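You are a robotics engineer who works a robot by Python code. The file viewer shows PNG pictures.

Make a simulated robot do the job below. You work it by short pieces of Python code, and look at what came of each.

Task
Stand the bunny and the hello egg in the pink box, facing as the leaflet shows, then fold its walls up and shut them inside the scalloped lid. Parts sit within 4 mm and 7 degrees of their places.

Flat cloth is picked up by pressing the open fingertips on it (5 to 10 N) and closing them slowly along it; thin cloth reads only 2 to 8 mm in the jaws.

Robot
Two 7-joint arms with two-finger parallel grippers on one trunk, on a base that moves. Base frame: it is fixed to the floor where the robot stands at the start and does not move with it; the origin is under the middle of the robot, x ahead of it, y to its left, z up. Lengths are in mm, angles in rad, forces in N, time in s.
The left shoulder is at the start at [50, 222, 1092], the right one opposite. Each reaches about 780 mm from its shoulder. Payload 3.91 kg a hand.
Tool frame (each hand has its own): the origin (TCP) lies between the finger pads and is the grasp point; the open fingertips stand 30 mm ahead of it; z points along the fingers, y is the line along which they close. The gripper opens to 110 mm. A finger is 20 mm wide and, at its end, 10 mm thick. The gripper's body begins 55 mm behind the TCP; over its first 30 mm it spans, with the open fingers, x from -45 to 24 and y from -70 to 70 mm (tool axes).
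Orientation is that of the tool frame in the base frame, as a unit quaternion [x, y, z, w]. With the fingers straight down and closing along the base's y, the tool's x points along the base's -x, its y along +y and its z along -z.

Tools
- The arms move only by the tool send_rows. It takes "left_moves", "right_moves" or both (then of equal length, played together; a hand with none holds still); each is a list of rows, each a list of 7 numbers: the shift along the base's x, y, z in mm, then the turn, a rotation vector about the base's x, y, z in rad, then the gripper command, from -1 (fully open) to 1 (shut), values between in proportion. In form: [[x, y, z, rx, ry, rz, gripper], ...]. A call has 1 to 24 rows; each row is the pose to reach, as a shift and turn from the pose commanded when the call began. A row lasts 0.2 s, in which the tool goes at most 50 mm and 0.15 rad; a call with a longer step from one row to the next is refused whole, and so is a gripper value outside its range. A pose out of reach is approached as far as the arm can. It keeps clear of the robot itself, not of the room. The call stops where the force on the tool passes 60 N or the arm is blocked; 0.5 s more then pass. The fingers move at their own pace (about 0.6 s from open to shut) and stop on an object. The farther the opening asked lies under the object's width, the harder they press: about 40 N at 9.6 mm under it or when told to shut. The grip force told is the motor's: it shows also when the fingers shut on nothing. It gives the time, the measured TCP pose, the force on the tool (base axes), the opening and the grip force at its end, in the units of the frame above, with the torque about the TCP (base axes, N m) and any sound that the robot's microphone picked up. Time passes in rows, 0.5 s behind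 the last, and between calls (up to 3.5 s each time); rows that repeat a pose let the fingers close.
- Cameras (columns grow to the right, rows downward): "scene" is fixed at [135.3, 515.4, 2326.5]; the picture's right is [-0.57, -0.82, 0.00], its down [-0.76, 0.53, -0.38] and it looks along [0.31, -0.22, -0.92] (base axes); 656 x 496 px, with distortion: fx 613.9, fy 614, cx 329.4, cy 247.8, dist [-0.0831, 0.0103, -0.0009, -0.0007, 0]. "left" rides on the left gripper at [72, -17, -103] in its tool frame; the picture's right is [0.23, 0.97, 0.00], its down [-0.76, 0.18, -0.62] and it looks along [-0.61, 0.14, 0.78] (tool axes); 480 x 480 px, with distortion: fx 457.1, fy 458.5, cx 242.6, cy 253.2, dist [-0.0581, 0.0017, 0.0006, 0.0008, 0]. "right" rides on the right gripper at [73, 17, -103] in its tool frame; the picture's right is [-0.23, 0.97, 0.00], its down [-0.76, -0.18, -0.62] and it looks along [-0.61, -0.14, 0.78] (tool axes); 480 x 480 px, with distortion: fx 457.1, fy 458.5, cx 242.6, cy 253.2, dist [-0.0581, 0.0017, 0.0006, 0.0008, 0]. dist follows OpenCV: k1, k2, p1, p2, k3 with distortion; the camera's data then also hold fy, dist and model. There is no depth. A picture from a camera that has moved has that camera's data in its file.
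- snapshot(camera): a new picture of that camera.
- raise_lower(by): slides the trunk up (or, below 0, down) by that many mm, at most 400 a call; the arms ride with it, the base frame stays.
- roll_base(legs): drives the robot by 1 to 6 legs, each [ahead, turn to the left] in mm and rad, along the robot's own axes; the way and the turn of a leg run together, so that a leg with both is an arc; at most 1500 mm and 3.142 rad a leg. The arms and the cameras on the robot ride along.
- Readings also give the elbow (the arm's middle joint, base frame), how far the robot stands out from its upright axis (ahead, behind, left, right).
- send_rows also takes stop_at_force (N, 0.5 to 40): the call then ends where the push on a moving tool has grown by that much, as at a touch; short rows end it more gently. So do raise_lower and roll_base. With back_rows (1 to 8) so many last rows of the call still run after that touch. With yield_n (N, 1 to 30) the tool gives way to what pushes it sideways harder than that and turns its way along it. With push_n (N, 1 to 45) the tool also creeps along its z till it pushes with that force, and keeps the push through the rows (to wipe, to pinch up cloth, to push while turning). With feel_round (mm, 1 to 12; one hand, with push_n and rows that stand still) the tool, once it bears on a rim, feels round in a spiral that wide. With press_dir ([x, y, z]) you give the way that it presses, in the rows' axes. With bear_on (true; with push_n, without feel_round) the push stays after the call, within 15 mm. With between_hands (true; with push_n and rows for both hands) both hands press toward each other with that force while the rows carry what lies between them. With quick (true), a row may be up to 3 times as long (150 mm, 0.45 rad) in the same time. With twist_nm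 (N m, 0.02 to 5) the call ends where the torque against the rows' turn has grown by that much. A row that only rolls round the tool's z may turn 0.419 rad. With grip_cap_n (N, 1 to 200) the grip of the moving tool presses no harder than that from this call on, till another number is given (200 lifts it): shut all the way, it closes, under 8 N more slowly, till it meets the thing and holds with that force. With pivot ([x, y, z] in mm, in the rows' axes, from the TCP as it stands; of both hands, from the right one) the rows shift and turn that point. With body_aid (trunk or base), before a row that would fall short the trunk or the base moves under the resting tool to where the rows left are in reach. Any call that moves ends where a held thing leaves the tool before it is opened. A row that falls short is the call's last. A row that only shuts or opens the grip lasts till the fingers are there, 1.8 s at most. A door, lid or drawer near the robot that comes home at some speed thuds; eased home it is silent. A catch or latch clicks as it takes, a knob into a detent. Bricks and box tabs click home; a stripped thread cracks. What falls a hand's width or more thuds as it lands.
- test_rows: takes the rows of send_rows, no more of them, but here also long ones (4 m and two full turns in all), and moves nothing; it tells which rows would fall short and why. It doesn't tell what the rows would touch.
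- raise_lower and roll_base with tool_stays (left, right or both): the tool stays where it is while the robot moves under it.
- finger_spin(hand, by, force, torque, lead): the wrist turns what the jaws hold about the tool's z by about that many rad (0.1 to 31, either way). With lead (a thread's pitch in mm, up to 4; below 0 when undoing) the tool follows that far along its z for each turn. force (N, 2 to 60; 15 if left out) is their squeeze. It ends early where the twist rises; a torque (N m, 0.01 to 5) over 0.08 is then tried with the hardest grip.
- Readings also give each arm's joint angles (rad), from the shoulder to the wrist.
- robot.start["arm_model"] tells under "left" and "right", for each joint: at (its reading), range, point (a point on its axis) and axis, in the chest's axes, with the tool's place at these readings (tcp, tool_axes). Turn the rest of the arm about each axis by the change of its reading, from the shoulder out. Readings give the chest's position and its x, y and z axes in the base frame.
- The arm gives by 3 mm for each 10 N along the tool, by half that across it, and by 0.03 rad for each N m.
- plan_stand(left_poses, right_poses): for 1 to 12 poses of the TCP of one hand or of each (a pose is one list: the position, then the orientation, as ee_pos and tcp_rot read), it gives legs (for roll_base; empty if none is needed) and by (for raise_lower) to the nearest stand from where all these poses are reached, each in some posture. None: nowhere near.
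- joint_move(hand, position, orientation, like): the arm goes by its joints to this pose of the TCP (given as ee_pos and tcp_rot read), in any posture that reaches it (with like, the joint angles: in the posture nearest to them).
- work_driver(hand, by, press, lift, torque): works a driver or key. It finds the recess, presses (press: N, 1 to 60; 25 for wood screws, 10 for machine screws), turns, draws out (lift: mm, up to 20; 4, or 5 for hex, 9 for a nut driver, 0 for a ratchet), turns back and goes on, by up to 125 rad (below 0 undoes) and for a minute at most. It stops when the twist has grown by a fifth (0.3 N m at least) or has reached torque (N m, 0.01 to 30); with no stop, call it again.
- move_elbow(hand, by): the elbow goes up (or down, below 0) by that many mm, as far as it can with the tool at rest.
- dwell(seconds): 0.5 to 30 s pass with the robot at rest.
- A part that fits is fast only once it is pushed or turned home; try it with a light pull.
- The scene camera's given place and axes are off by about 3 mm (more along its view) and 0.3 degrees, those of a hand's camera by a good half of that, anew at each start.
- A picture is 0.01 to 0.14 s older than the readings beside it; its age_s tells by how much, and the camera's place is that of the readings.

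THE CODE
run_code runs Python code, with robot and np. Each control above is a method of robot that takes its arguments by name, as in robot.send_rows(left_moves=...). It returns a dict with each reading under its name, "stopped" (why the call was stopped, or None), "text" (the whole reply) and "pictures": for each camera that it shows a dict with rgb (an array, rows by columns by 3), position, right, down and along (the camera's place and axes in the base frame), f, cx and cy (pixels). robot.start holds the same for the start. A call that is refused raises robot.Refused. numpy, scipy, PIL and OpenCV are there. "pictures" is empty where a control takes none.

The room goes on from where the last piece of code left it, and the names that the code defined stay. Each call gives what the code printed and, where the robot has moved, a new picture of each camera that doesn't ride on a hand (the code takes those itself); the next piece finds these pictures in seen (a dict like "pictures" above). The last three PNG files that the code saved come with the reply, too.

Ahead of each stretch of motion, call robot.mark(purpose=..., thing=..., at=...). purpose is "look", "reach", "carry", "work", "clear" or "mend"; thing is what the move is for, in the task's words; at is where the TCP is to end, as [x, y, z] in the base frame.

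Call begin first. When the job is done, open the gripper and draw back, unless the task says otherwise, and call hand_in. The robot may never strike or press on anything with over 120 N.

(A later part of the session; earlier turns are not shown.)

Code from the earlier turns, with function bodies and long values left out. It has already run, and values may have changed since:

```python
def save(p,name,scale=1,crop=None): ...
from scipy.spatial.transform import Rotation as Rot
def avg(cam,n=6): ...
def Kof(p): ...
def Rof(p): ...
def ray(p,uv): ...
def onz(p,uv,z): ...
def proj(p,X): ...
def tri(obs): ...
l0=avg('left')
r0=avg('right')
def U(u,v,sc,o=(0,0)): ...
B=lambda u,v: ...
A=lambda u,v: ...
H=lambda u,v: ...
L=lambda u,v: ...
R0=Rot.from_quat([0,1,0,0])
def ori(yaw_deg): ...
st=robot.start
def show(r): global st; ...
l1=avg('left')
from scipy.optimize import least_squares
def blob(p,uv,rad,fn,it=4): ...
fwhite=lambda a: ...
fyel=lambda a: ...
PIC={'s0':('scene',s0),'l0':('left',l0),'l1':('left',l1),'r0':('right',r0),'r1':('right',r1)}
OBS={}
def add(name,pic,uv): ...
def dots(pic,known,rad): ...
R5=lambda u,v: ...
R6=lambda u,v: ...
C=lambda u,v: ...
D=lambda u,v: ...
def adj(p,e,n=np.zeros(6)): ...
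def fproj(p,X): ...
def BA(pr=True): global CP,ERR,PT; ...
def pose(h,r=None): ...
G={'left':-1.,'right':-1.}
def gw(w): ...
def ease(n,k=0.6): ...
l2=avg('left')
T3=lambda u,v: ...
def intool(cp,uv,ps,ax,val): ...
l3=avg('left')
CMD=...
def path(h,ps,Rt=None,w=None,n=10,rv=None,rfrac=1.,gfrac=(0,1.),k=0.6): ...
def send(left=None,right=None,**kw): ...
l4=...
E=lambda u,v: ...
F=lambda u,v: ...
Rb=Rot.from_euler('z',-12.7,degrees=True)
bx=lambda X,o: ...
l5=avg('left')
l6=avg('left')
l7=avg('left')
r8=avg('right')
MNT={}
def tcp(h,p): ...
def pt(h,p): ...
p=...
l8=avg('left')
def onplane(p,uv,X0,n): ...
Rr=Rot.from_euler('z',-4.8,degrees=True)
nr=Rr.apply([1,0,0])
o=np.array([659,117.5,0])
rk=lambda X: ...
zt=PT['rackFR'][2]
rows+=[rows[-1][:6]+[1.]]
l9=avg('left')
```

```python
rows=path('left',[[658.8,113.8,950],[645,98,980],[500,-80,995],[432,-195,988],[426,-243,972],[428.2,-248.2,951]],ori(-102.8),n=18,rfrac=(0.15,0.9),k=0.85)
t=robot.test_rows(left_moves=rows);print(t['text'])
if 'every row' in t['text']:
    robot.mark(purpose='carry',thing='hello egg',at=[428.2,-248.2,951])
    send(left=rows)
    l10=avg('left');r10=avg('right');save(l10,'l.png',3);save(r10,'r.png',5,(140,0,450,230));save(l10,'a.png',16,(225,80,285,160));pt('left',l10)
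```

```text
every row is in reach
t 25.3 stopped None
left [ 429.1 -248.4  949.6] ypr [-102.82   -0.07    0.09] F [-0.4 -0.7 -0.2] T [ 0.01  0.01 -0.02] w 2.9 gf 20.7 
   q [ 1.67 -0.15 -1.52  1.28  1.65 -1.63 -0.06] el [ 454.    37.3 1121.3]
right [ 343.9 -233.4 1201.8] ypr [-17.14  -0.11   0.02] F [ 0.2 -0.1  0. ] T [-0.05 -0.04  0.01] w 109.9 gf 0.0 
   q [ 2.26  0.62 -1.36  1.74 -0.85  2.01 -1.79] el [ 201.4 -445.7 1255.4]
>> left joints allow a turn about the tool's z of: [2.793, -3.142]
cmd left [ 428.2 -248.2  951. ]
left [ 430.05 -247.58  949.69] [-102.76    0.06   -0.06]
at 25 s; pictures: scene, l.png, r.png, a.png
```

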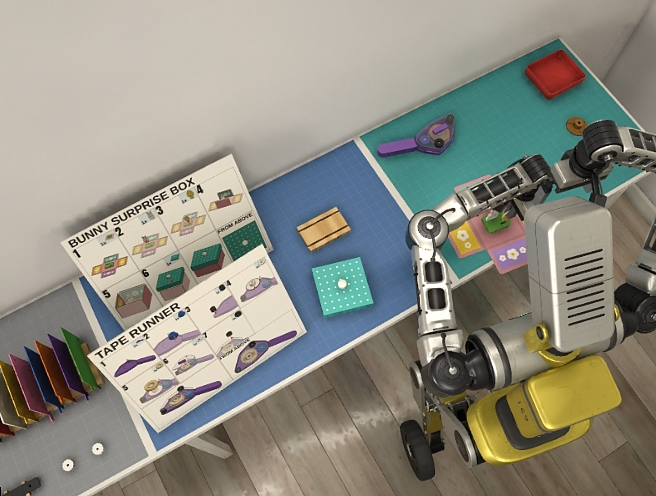

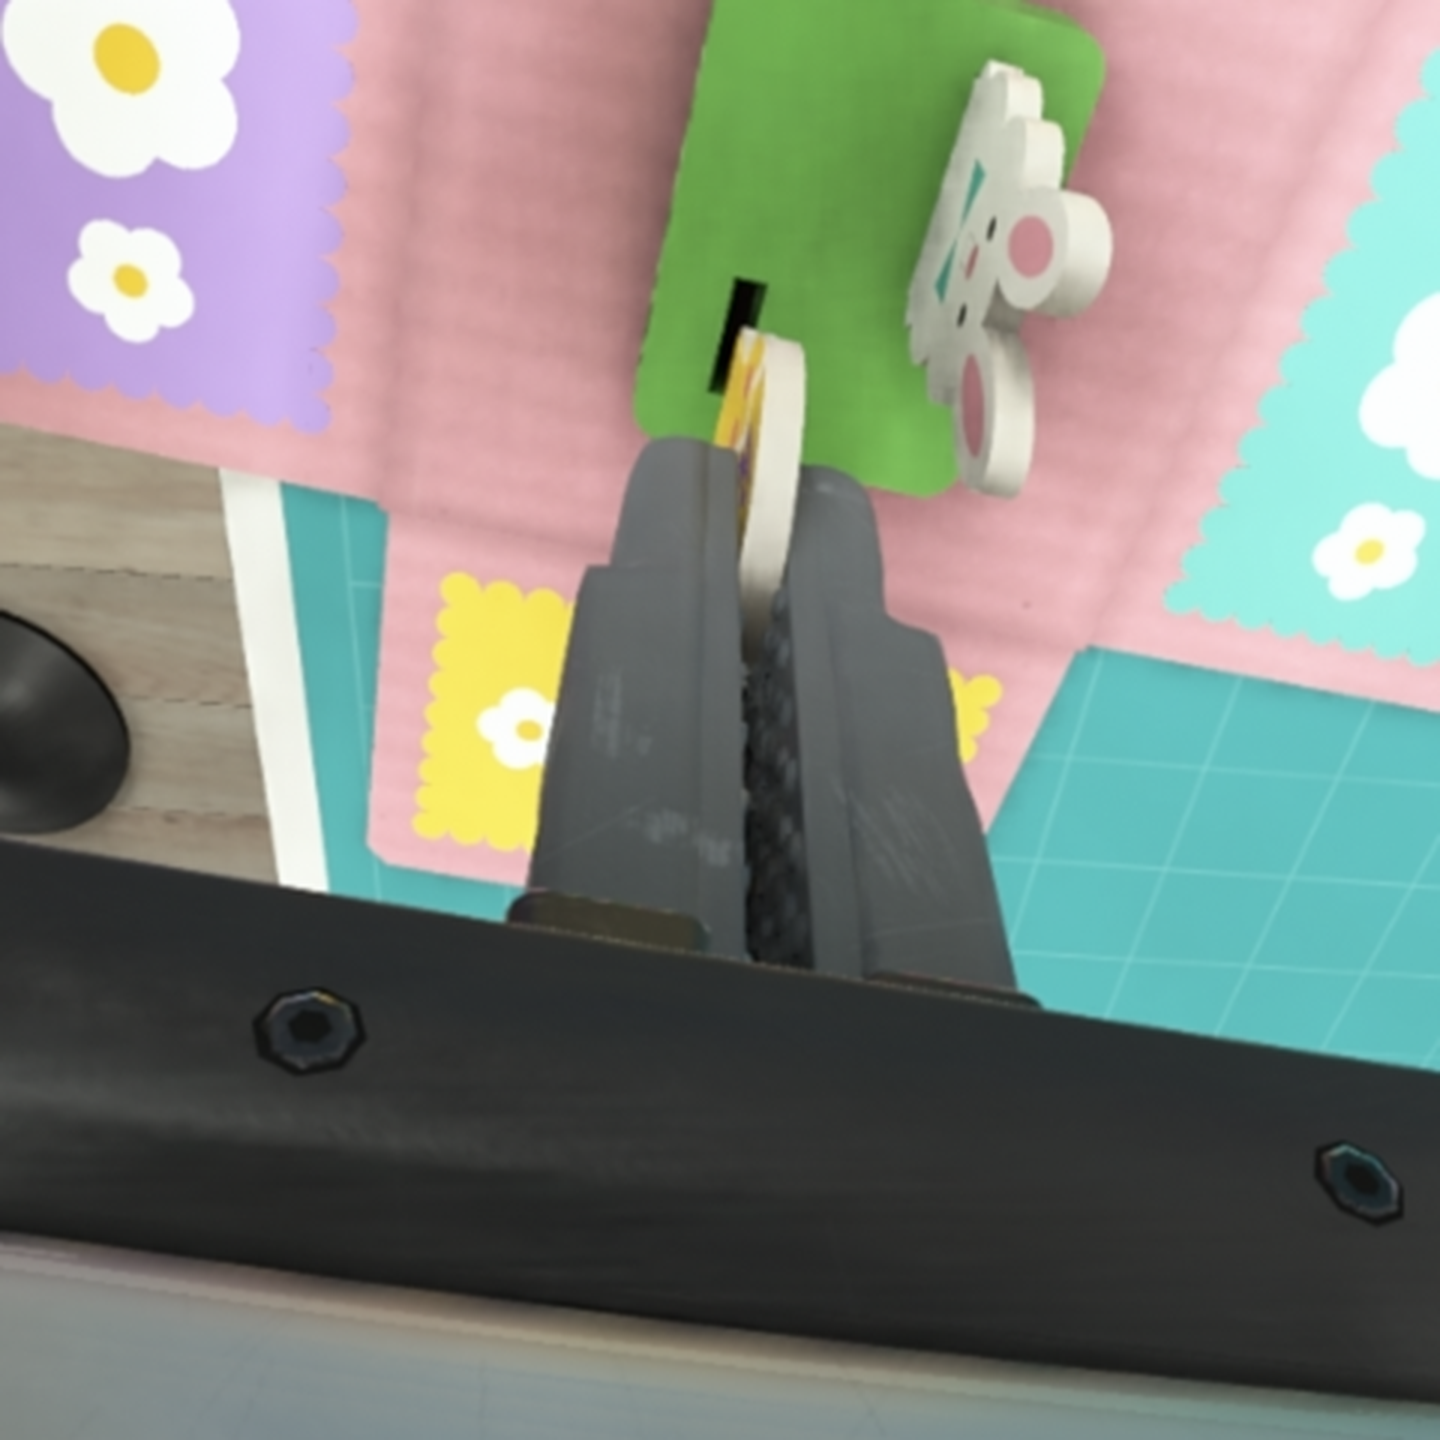

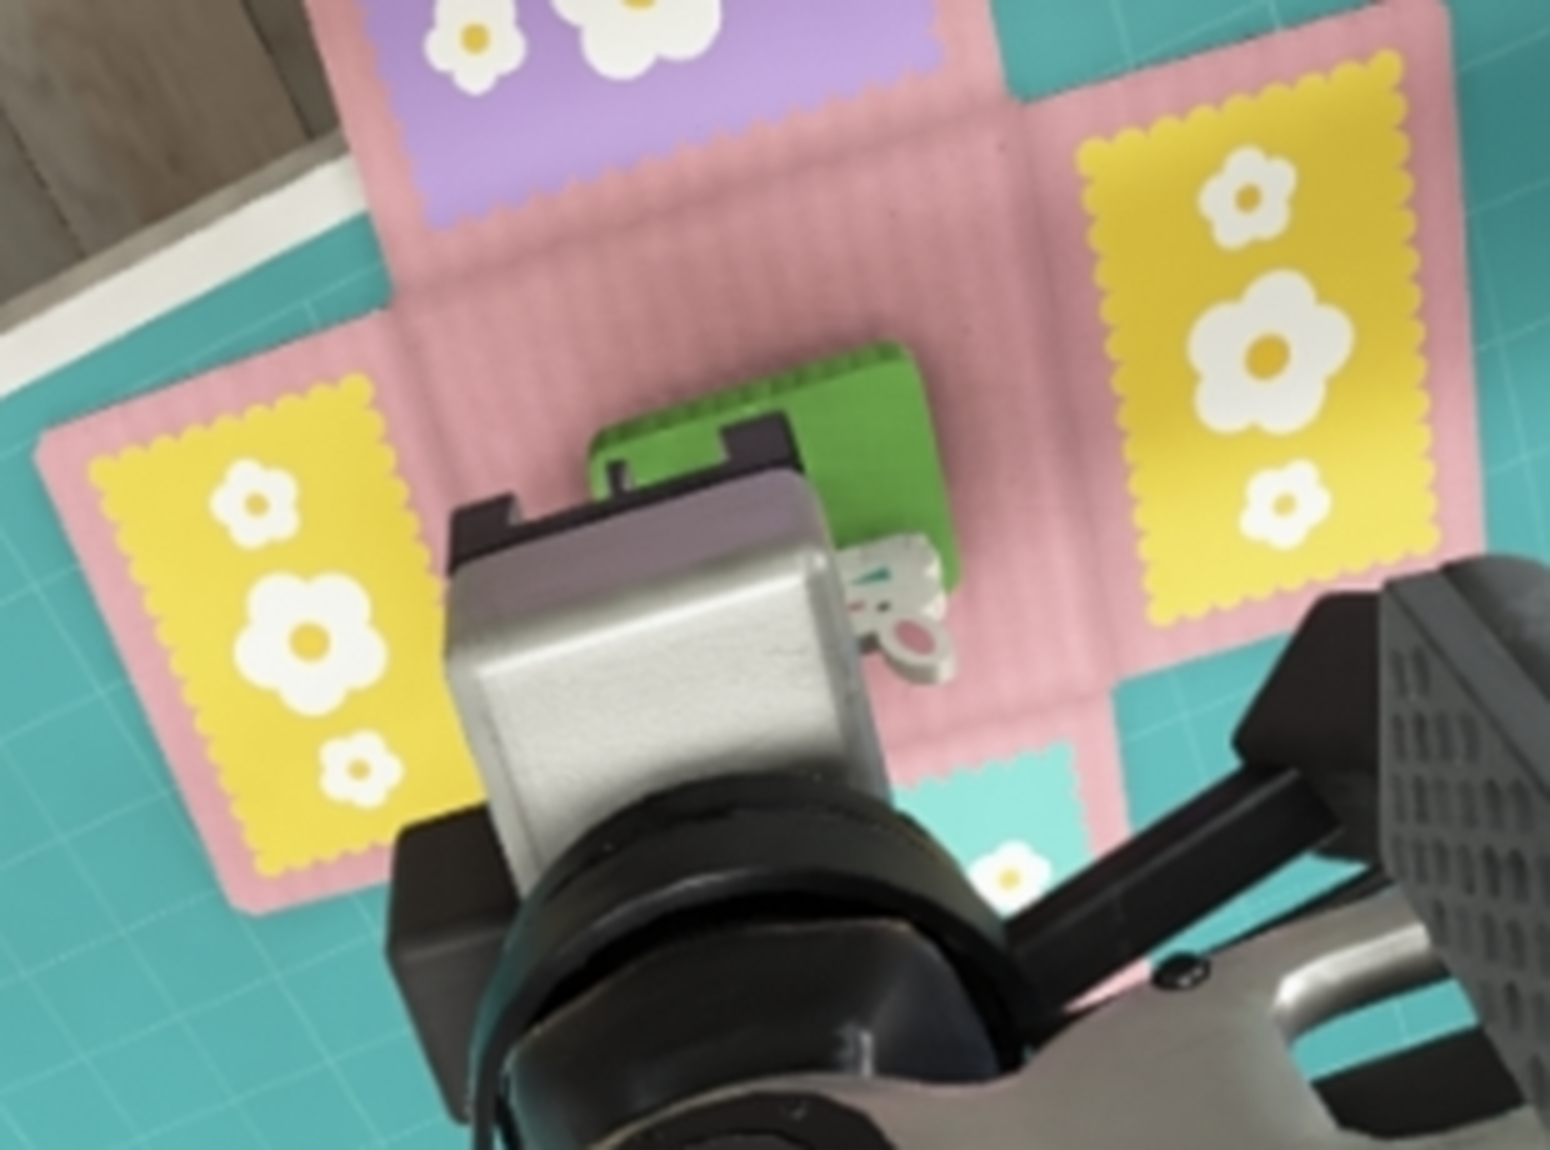

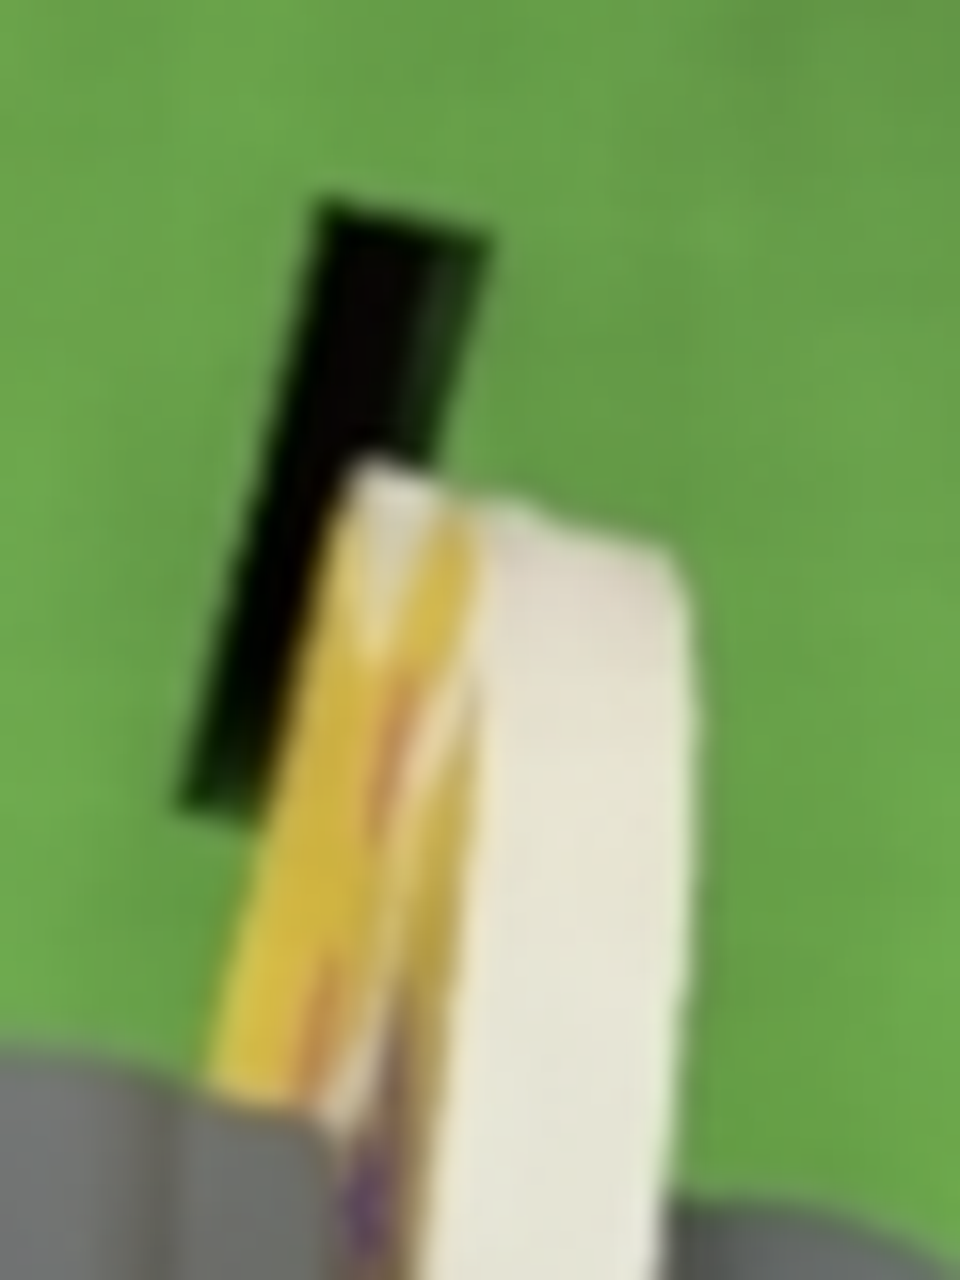

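```python
def cpic(h,p): return adj(p,ERR[h])
c=cpic('left',l10);zb=873.94
sl=[onz(c,E(*u),zb) for u in[(316,190),(498,233),(168,807)]];m=(sl[0]+sl[1])/2
tb=[onz(c,E(*u),zb+14.3) for u in[(358,446),(538,499),(207,1080)]]
for X in sl+tb:print(bx(X,m))
off=bx((tb[0]+tb[1])/2,m)+[0,0.15,0];print(off)
tgt=CMD['left'][0]+Rb.apply([-off[0],-off[1],-12.3])
if np.abs(off[:2]).max()<3:
    robot.mark(purpose='carry',thing='hello egg',at=list(tgt))
    send(left=path('left',[tgt],n=3))
    l11=avg('left');pt('left',l11);save(l11,'a.png',16,(225,80,285,160))
```

```text
[-2.3   0.01  0.  ]
[ 2.3  -0.01  0.  ]
[ -2.34 -16.43   0.  ]
[-1.2  -0.78 14.3 ]
[ 3.14 -1.06 14.3 ]
[ -1.09 -16.97  14.3 ]
[ 0.97 -0.77 14.3 ]
t 26.2 stopped None
left [ 426.8 -247.3  938.7] ypr [-102.82   -0.07    0.09] F [ 0.3 -0.7  0.2] T [ 0.01 -0.01  0.  ] w 2.9 gf 20.5 
   q [ 1.66 -0.14 -1.55  1.3   1.65 -1.6  -0.05] el [ 454.3   40.8 1118.9]
right [ 343.9 -233.5 1201.9] ypr [-17.25   0.02   0.11] F [ 0.7  0.3 -0.8] T [-0.02  0.    0.04] w 109.9 gf 0.0 
   q [ 2.26  0.62 -1.36  1.74 -0.85  2.01 -1.79] el [ 203.7 -447.5 1256.5]
>> left joints allow a turn about the tool's z of: [2.793, -3.316]
cmd left [ 427.42 -247.24  938.7 ]
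left [ 426.59 -244.78  939.62] [-102.85    0.11   -0.1 ]
at 26 s; pictures: scene, a.png
```

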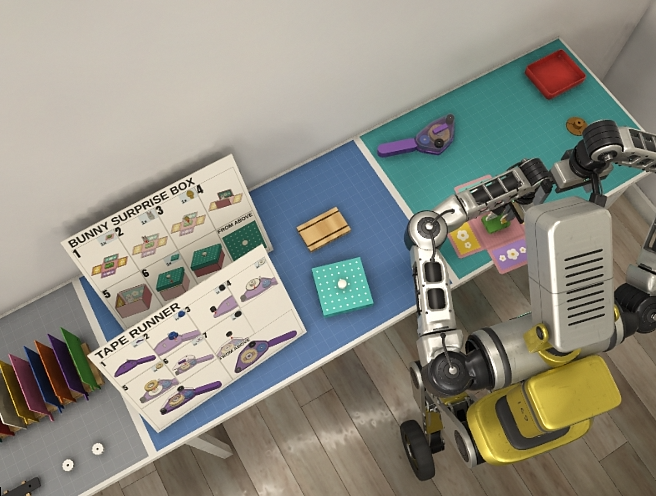

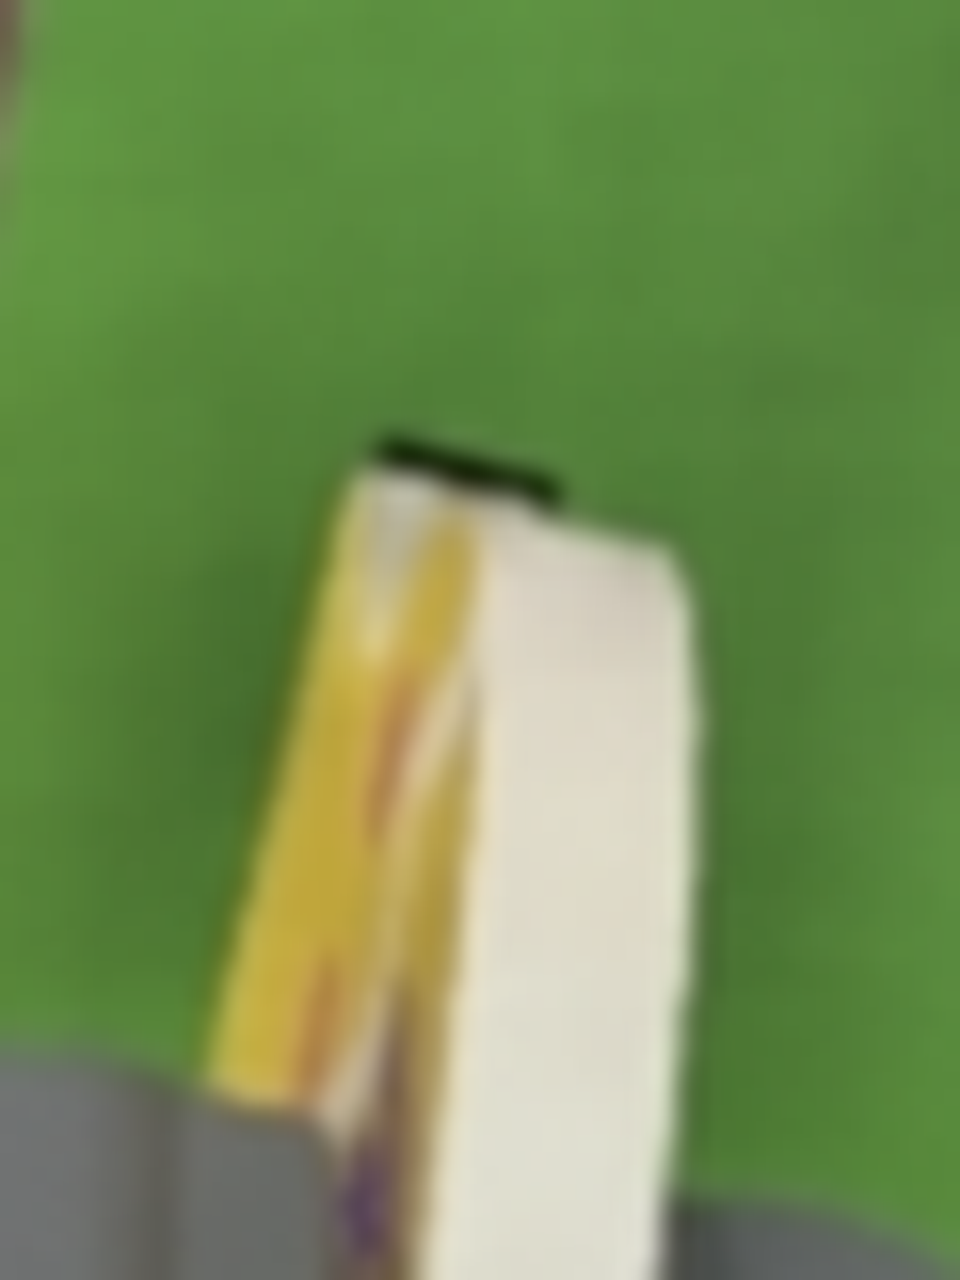

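```python
def pnp(h,p,extra=[],names=None,vis=None):
    c=cpic(h,p);X=[];uv=[];w=[]
    for k in names or []:
        u=fproj(c,PT[k])[0];d=np.linalg.norm(PT[k]-c['position']);rad=(6.5 if k[2]=='c' else 3.8)*457/d
        q,a=blob(p,u,rad,fyel)
        if q and a>40: X.append(PT[k]);uv.append(q);w.append(.25)
    for a,b in extra: X.append(a);uv.append(b);w.append(.5)
    X=np.array(X);uv=np.array(uv);w=np.array(w)[:,None];sn=np.array([1,1,1,.001,.001,.001])
    s=least_squares(lambda x:np.r_[x,((fproj(adj(p,ERR[h],x*sn),X)-uv)/w).ravel()],np.zeros(6))
    print(len(X),s.x,np.abs(s.fun[6:]).max());return adj(p,ERR[h],s.x*sn)
c6=pnp('left',l6,[(PT[k],OBS[k]['l6']) for k in('sNL','sFL','sNR','sFR')],['ftc','ftr'])
c3=pnp('left',l3,[(PT['rackFL'],T3(927,237)),(PT['rackFL']+PT['rackNR']-PT['rackFR'],T3(222,75))])
c9=pnp('left',l9,[(PT['rackFR'],T3(1134,685)),(PT['sl1'],T3(1024,661)),(PT['sl2'],T3(1057,668))])
c10=pnp('left',l10,[(PT['sNL'],E(316,190)),(PT['sFL'],E(498,233))],['fpc','fpr','ftr'])
c11=pnp('left',l11,[(PT['sNL'],E(379,422)),(PT['sFL'],E(568,476))],['fpc','fpr','ftr'])
for c in(c6,c3,c9,c10,c11):print(c['position'])
hgt=c11['position'][2]-(c6['position'][2]+12+c9['position'][2]-c3['position'][2]);print(hgt)
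c=c11
sl=[onz(c,E(*u),zb) for u in[(379,422),(568,476)]];m=(sl[0]+sl[1])/2
tb=[onz(c,E(*u),zb+hgt) for u in[(358,449),(538,501),(207,1080)]]
for X in sl+tb:print(bx(X,m))
```

```text
6 [-0.42  1.02 -0.04 -0.19 -0.05  0.13] 0.3069083553960468
2 [-0.4   0.3   1.02 -0.16 -0.35  0.67] 1.4963047641205378
3 [-0.12  0.17 -0.09 -0.03 -0.   -0.04] 1.2266948561157278
5 [-0.44  1.01 -1.12 -0.16 -0.5   0.98] 0.785514287547926
5 [ 1.59  0.79  1.29 -0.06  0.32  0.35] 2.015801891627575
[ 454.84 -152.63 1024.69]
[ 699.24  251.84 1025.81]
[ 647.    188.86 1028.51]
[ 427.01 -174.24 1053.73]
[ 425.75 -172.86 1041.71]
2.3199226335814274
[-2.32  0.13  0.  ]
[ 2.32 -0.13  0.  ]
[-2.88  0.24  2.32]
[ 1.5  -0.03  2.32]
[ -2.81 -16.02   2.32]
at 26 s; pictures: none, as the robot has not moved
```

```python
tgt=CMD['left'][0]+Rb.apply([0.7,-0.35,-1.3])
robot.mark(purpose='carry',thing='hello egg',at=list(tgt))
send(left=path('left',[tgt],n=1))
l12=avg('left');pt('left',l12);save(l12,'a.png',16,(225,80,285,160))
c12=pnp('left',l12,[],['fpc','fpr','ftr']);c11b=pnp('left',l11,[],['fpc','fpr','ftr']);print(bx(c12['position'],c11b['position']))
print(bx(onz(c12,E(358,449),zb),onz(c11b,E(358,449),zb)))
```

```text
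t 26.7 stopped None
left [ 427.9 -247.   938.1] ypr [-102.75    0.09    0.07] F [ 0.4 -0.1 -0.3] T [ 0.    0.   -0.03] w 2.9 gf 20.6 
   q [ 1.66 -0.15 -1.55  1.29  1.65 -1.6  -0.06] el [ 455.9   39.2 1116.8]
right [ 343.9 -233.4 1201.8] ypr [-17.14   0.     0.  ] F [ 0.5 -0.3  0.5] T [-0.01  0.01 -0.01] w 109.9 gf 0.1 
   q [ 2.26  0.62 -1.36  1.74 -0.85  2.01 -1.79] el [ 203.7 -447.5 1256.5]
>> left joints allow a turn about the tool's z of: [2.793, -3.316]
cmd left [ 428.03 -247.73  937.4 ]
left [ 429.22 -246.2   937.97] [-102.89   -0.01   -0.08]
3 [ 0.09  0.32  0.09  0.03  0.28 -0.61] 0.3606932878614515
3 [ 1.61  0.72  1.27 -0.22  0.32  0.19] 0.12040933504576401
[ 1.18  0.1  -1.13]
[1.03 0.14 0.  ]
at 27 s; pictures: scene, a.png
```

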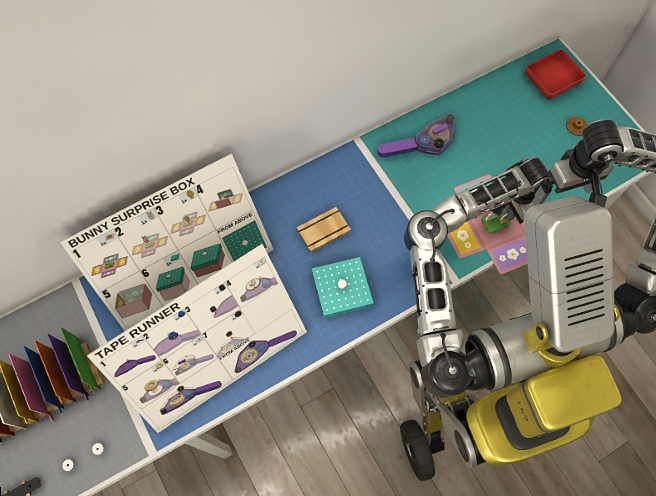

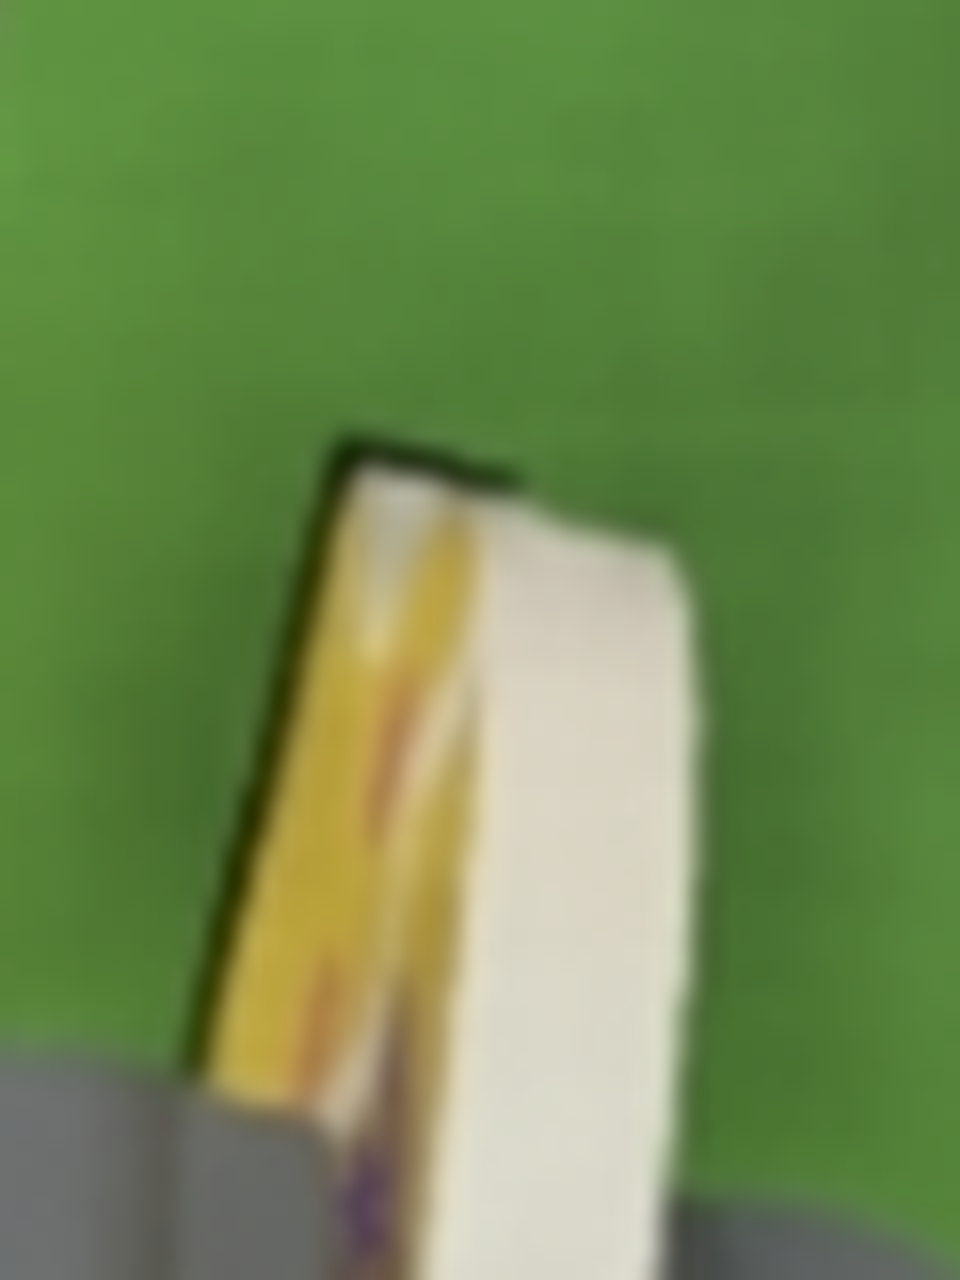

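```python
d=Rb.apply([-0.15,-0.1,0])
rows=[[d[0],d[1],-z,0,0,0,1.] for z in(0.8,2,4,7,10,12.5,14.5,16.5)]
robot.mark(purpose='carry',thing='hello egg',at=list(CMD['left'][0]+[0,0,-13.5]))
send(left=rows,stop_at_force=7)
l13=avg('left');pt('left',l13);save(l13,'l.png',3);save(l13,'a.png',16,(225,80,285,160))
```

```text
t 28.7 stopped None
left [ 427.2 -248.5  922.8] ypr [-102.82   -0.14    0.18] F [0.7 0.3 4.6] T [0. 0. 0.] w 2.9 gf 20.8 
   q [ 1.63 -0.15 -1.57  1.3   1.63 -1.58 -0.05] el [ 454.8   38.2 1110.4]
right [ 343.7 -233.2 1201.9] ypr [-17.14  -0.11   0.02] F [-0.1 -0.5 -0.2] T [-0.02  0.   -0.02] w 109.9 gf 0.0 
   q [ 2.26  0.62 -1.36  1.74 -0.85  2.01 -1.79] el [ 205.5 -449.6 1258.8]
>> left joints allow a turn about the tool's z of: [2.793, -2.967]
cmd left [ 427.86 -247.8   920.9 ]
left [ 429.88 -246.52  922.72] [-102.85    0.04   -0.03]
at 29 s; pictures: scene, l.png, a.png
```

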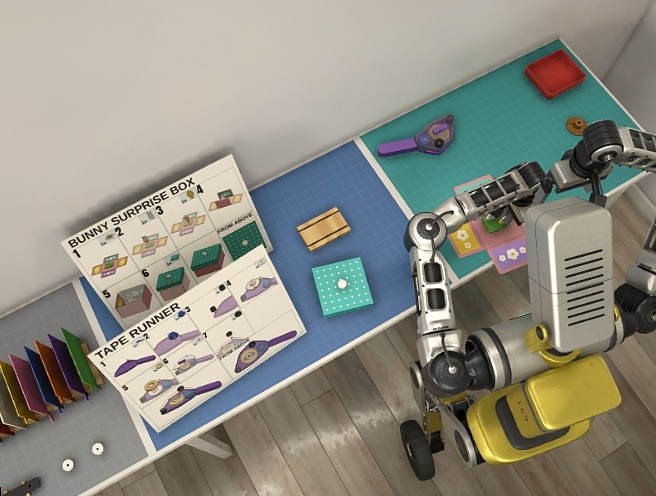

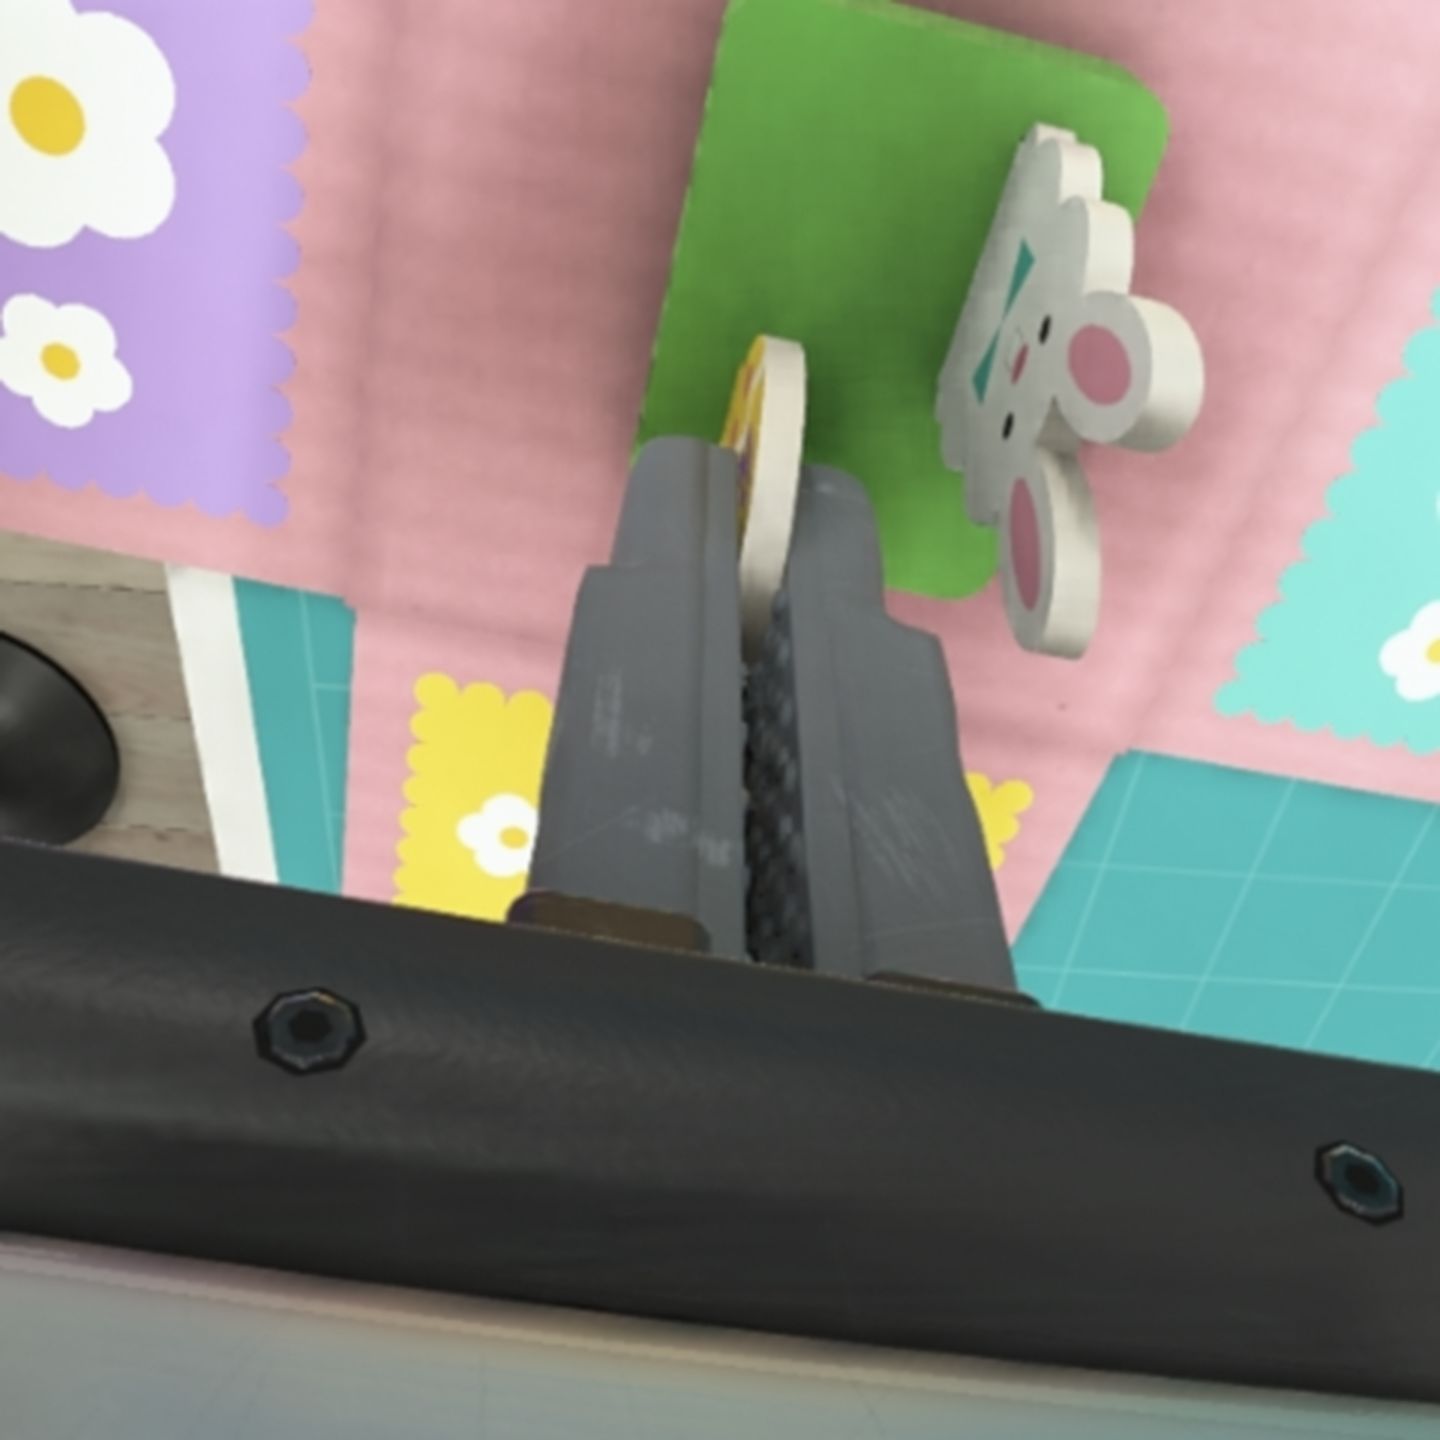

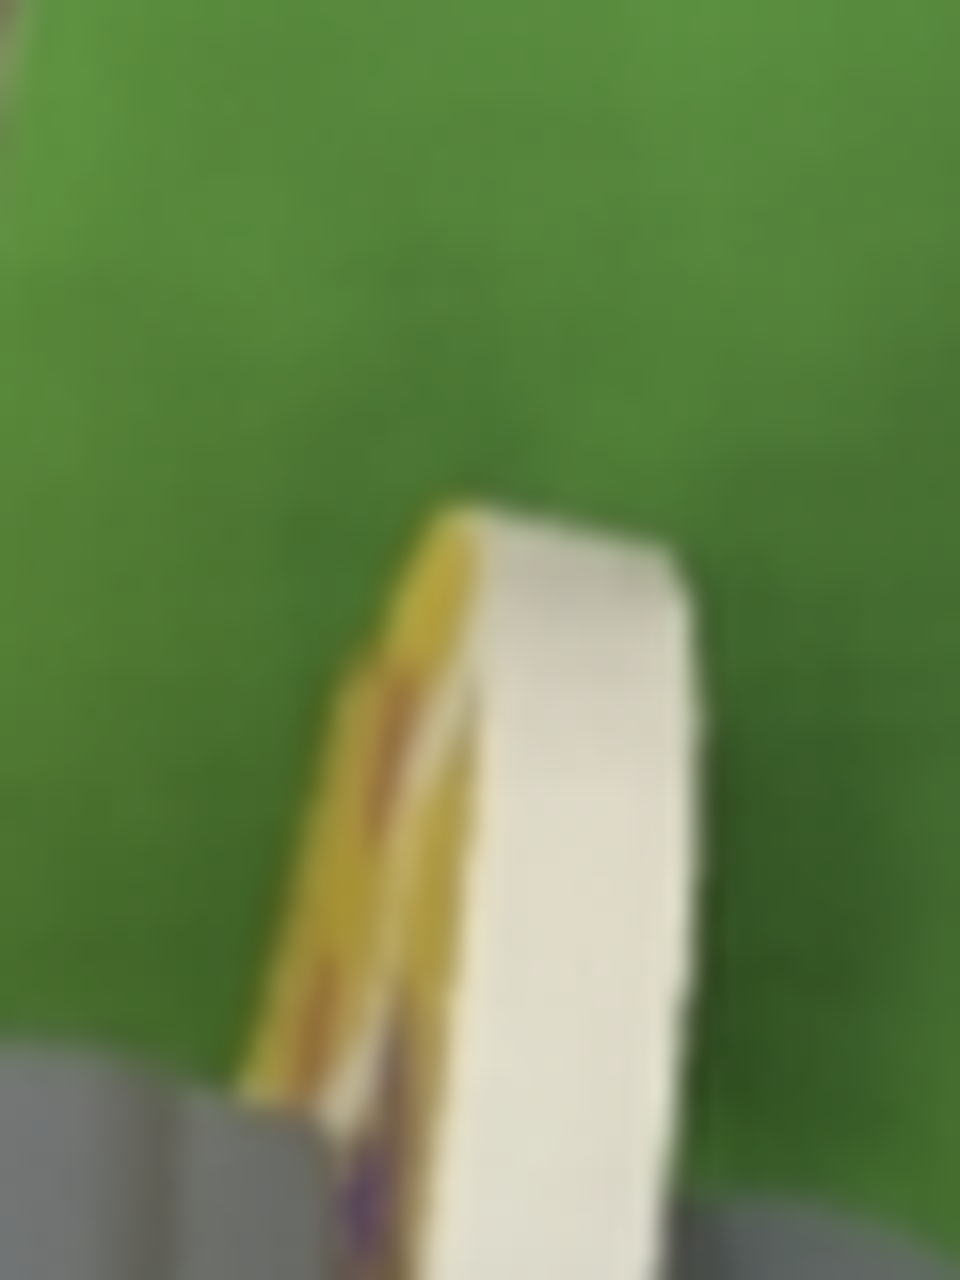

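```python
c13=pnp('left',l13,[],['fpc','fpr','frn'])
BC=np.mean([PT['f'+k] for k in('pc','tc','lc','rc')],0);print(BC)
print(np.degrees(np.arctan2(*(PT['ftc']-PT['fpc'])[1::-1])),np.degrees(np.arctan2(*(PT['flc']-PT['frc'])[1::-1]))-90)
BY=-12.85;Rb=Rot.from_euler('z',BY,degrees=True);zw=861.7
for n,c,uvs in[('r0',CP['r0'],[R5(*u) for u in[(410,63),(985,54),(385,90),(1008,80),(70,515),(1410,503),(1371,945),(590,1234),(1012,1234),(85,494),(1385,480)]]),('r1',CP['r1'],[R6(*u) for u in[(35,457),(232,903),(692,1108),(1137,995),(1447,15),(1484,545)]]),('l13',c13,[T3(*u) for u in[(345,600),(346,609),(356,611),(1129,749),(1126,757),(1116,757)]]),('l6',c6,[T3(*u) for u in[(1249,106),(1257,112),(1253,128),(1335,933),(1368,920)]]),('l7',CP['l7'],[H(*u) for u in[(840,468),(958,262),(512,611),(208,561)]])]:
    for uv in uvs:print(n,bx(onz(c,uv,zw),BC))
save(l13,'a.png',20,(350,230,410,280));save(l1,'b.png',10,(0,0,100,130));save(r0,'c.png',14,(40,95,130,125))
```

```text
3 [-1.24  0.73  0.53 -1.16 -1.15  1.89] 2.537874305516766
[ 443.95 -232.8   861.88]
-12.821175184690743 -12.885391727499055
r0 [-135.08  -50.95   -0.18]
r0 [-134.98   52.49   -0.18]
r0 [-130.63  -56.27   -0.18]
r0 [-130.59   56.53   -0.18]
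r0 [ -52.24 -134.8    -0.18]
r0 [-51.52 135.4   -0.18]
r0 [ 51.66 135.4   -0.18]
r0 [134.49 -53.25  -0.18]
r0 [135.17  52.31  -0.18]
r0 [ -56.52 -130.58   -0.18]
r0 [-56.24 130.03  -0.18]
r1 [ -52.17 -134.79   -0.18]
r1 [  51.62 -134.56   -0.18]
r1 [134.95 -51.7   -0.18]
r1 [135.11  52.92  -0.18]
r1 [-51.16 135.05  -0.18]
r1 [ 49.97 135.22  -0.18]
l13 [-59.4  -57.86  -0.18]
l13 [-59.18 -59.33  -0.18]
l13 [-57.77 -59.36  -0.18]
l13 [ 58.57 -58.    -0.18]
l13 [ 58.75 -59.55  -0.18]
l13 [ 57.24 -59.9   -0.18]
l6 [57.81 59.77 -0.18]
l6 [58.97 59.41 -0.18]
l6 [59.29 57.72 -0.18]
l6 [131.71 -56.41  -0.18]
l6 [135.73 -52.33  -0.18]
l7 [135.34 -51.52  -0.18]
l7 [135.07  17.16  -0.18]
l7 [  53.15 -134.1    -0.18]
l7 [ -50.58 -135.46   -0.18]
at 29 s; pictures: a.png, b.png, c.png
```

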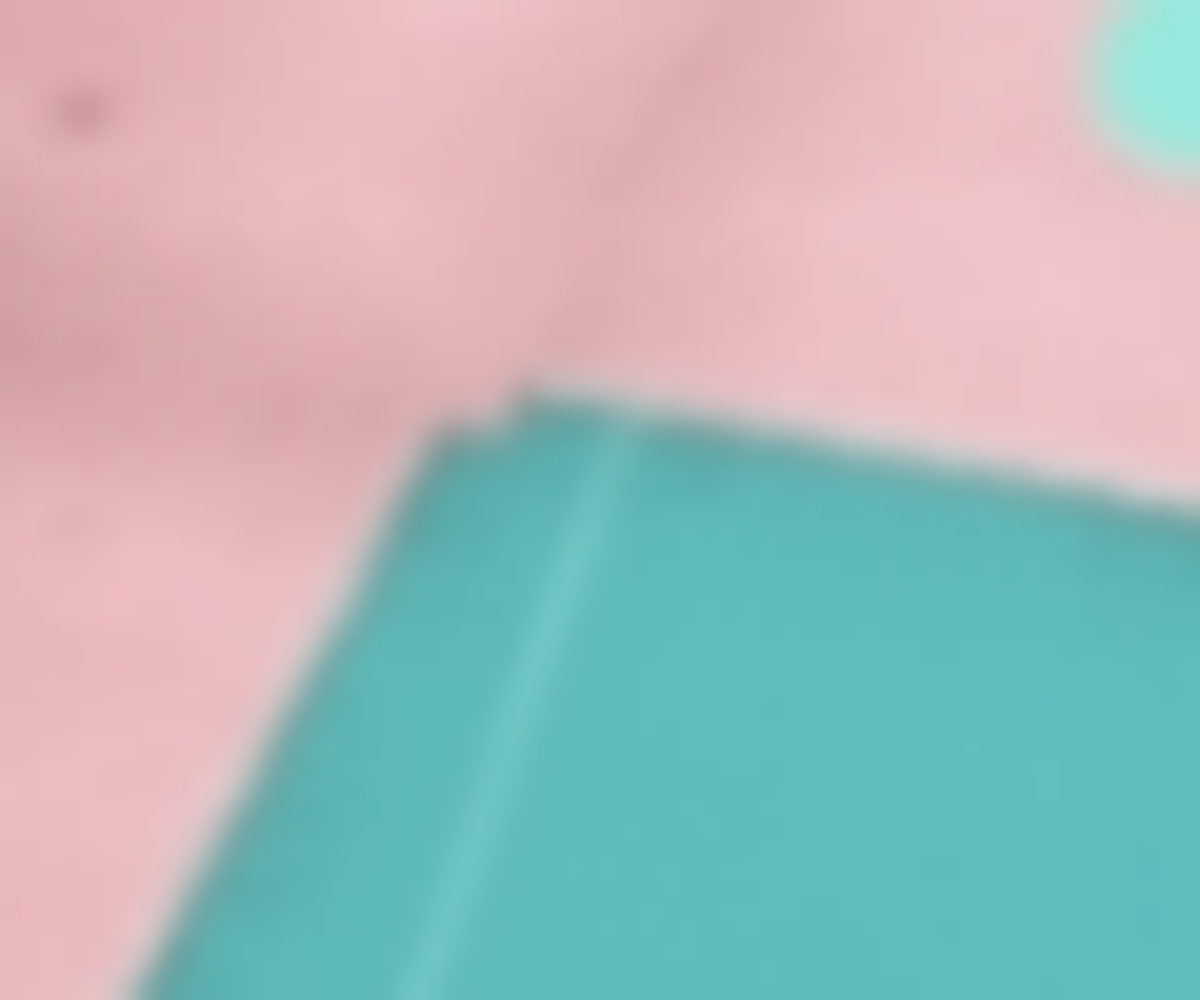

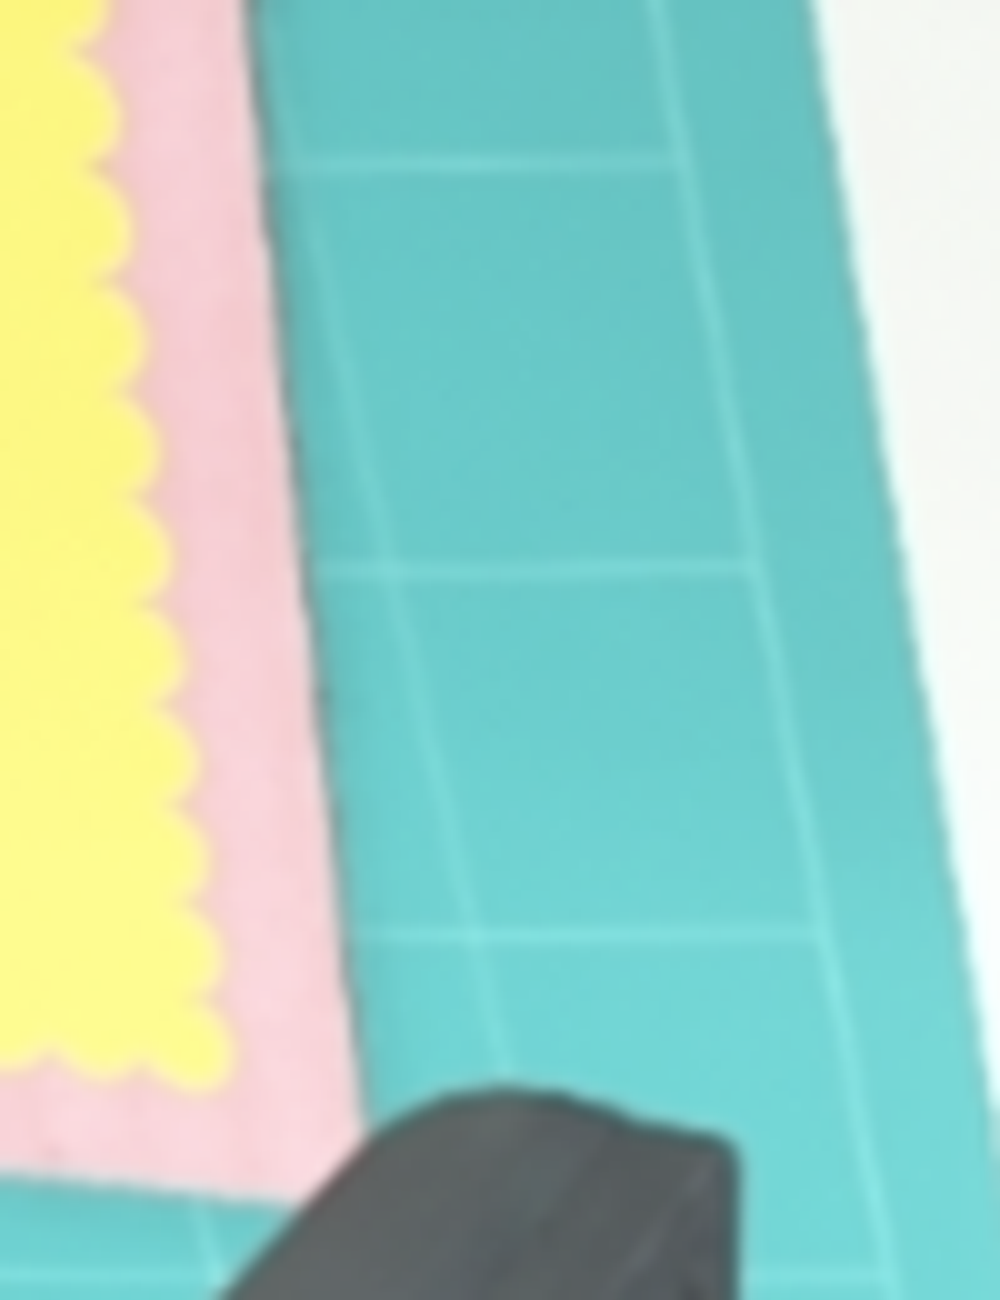

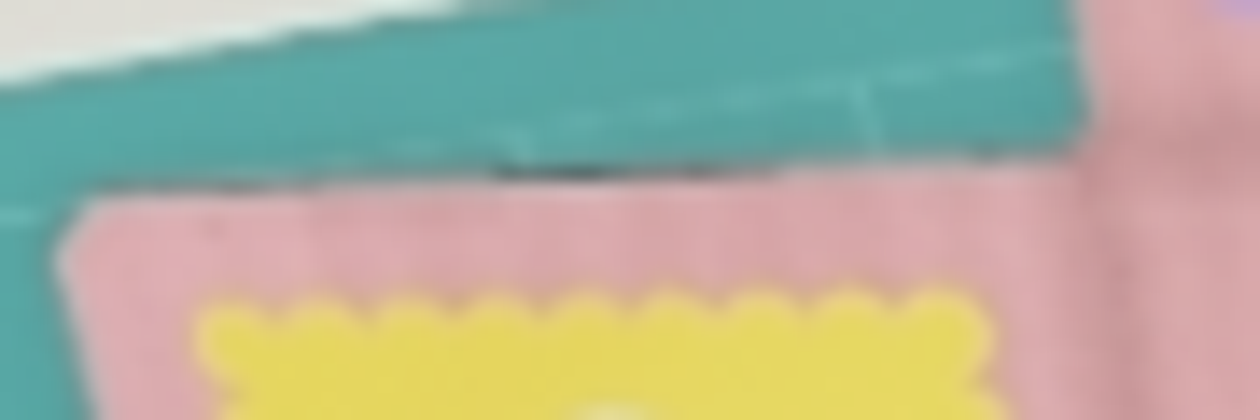

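```python
ZT=860.6
def wallpose(ang,r,z,phi):
    # ang: outward direction of the wall (deg, base); r,z: leading bottom edge of the fingers; phi: outward lean (deg)
    u=np.array([np.cos(np.radians(ang)),np.sin(np.radians(ang)),0]);ax=np.cross([0,0,1],u)
    R=Rot.from_rotvec(ax*np.radians(phi))*ori(ang-180)
    c=np.array([BC[0],BC[1],0])+u*r+[0,0,z]
    return c-R.apply([-10,0,30]),R
def rel(h,p,R,w=None): return [*map(float,p-CMD[h][0]),*map(float,(R*CMD[h][1].inv()).as_rotvec()),G[h] if w is None else gw(w)]
Lp=[(CMD['left'][0]+[0,0,45],CMD['left'][1]),(np.array([370,-220,965]),ori(-60)),wallpose(BY+180,143,ZT+20,0),wallpose(BY+180,135,ZT-8,0),wallpose(BY+180,113,ZT+46,6),wallpose(BY+180,58,ZT+60,20),wallpose(BY+180,90,ZT+70,10),wallpose(BY+135,140,ZT+60,0),wallpose(BY+90,143,ZT,-2),wallpose(BY+90,113,ZT+54,6),wallpose(BY+90,58,ZT+60,20)]
Rp=[(np.array([390,-370,1150]),ori(-60)),(np.array([520,-380,1030]),ori(-130)),wallpose(BY,143,ZT+20,-2),wallpose(BY,135,ZT,-2),wallpose(BY,113,ZT+54,6),wallpose(BY,58,ZT+60,20),wallpose(BY,90,ZT+70,10),wallpose(BY-45,140,ZT+60,0),wallpose(BY-90,143,ZT,-2),wallpose(BY-90,113,ZT+54,6),wallpose(BY-90,58,ZT+60,20)]
t=robot.test_rows(left_moves=[rel('left',*p,30) for p in Lp],right_moves=[rel('right',*p,30) for p in Rp]);print(t['text'])
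for a,b in zip(Lp,Rp):print(a[0],b[0])
```

```text
left hand would fall short: row 1 (row 1: the arm would meet the other arm; short by 36.0 mm and 0.0 rad; another posture of the arm reaches the last pose; with body_aid the robot looks for a place from which the rows are in reach)
right hand would fall short: row 1, 8, 9, 10, 11 (row 1: the arm would meet the other arm; short by 83.0 mm and 0.401 rad; another posture of the arm reaches the last pose; with body_aid the robot looks for a place from which the rows are in reach)
[ 427.86 -247.8   965.9 ] [ 390 -370 1150]
[ 370 -220  965] [ 520 -380 1030]
[ 294.79 -198.78  910.6 ] [ 592.1  -266.6   910.93]
[ 302.59 -200.56  882.6 ] [ 584.3  -264.82  890.93]
[ 321.03 -204.76  935.39] [ 566.88 -260.84  943.39]
[ 368.24 -215.53  945.37] [ 519.67 -250.07  945.37]
[ 341.53 -209.44  958.41] [ 546.38 -256.17  958.41]
[ 364.13 -105.81  950.6 ] [ 523.78 -359.8   950.6 ]
[477.75 -84.66 890.93] [ 410.16 -380.95  890.93]
[ 471.99 -109.88  943.39] [ 415.91 -355.73  943.39]
[ 461.23 -157.09  945.37] [ 426.68 -308.52  945.37]
at 29 s; pictures: scene
```

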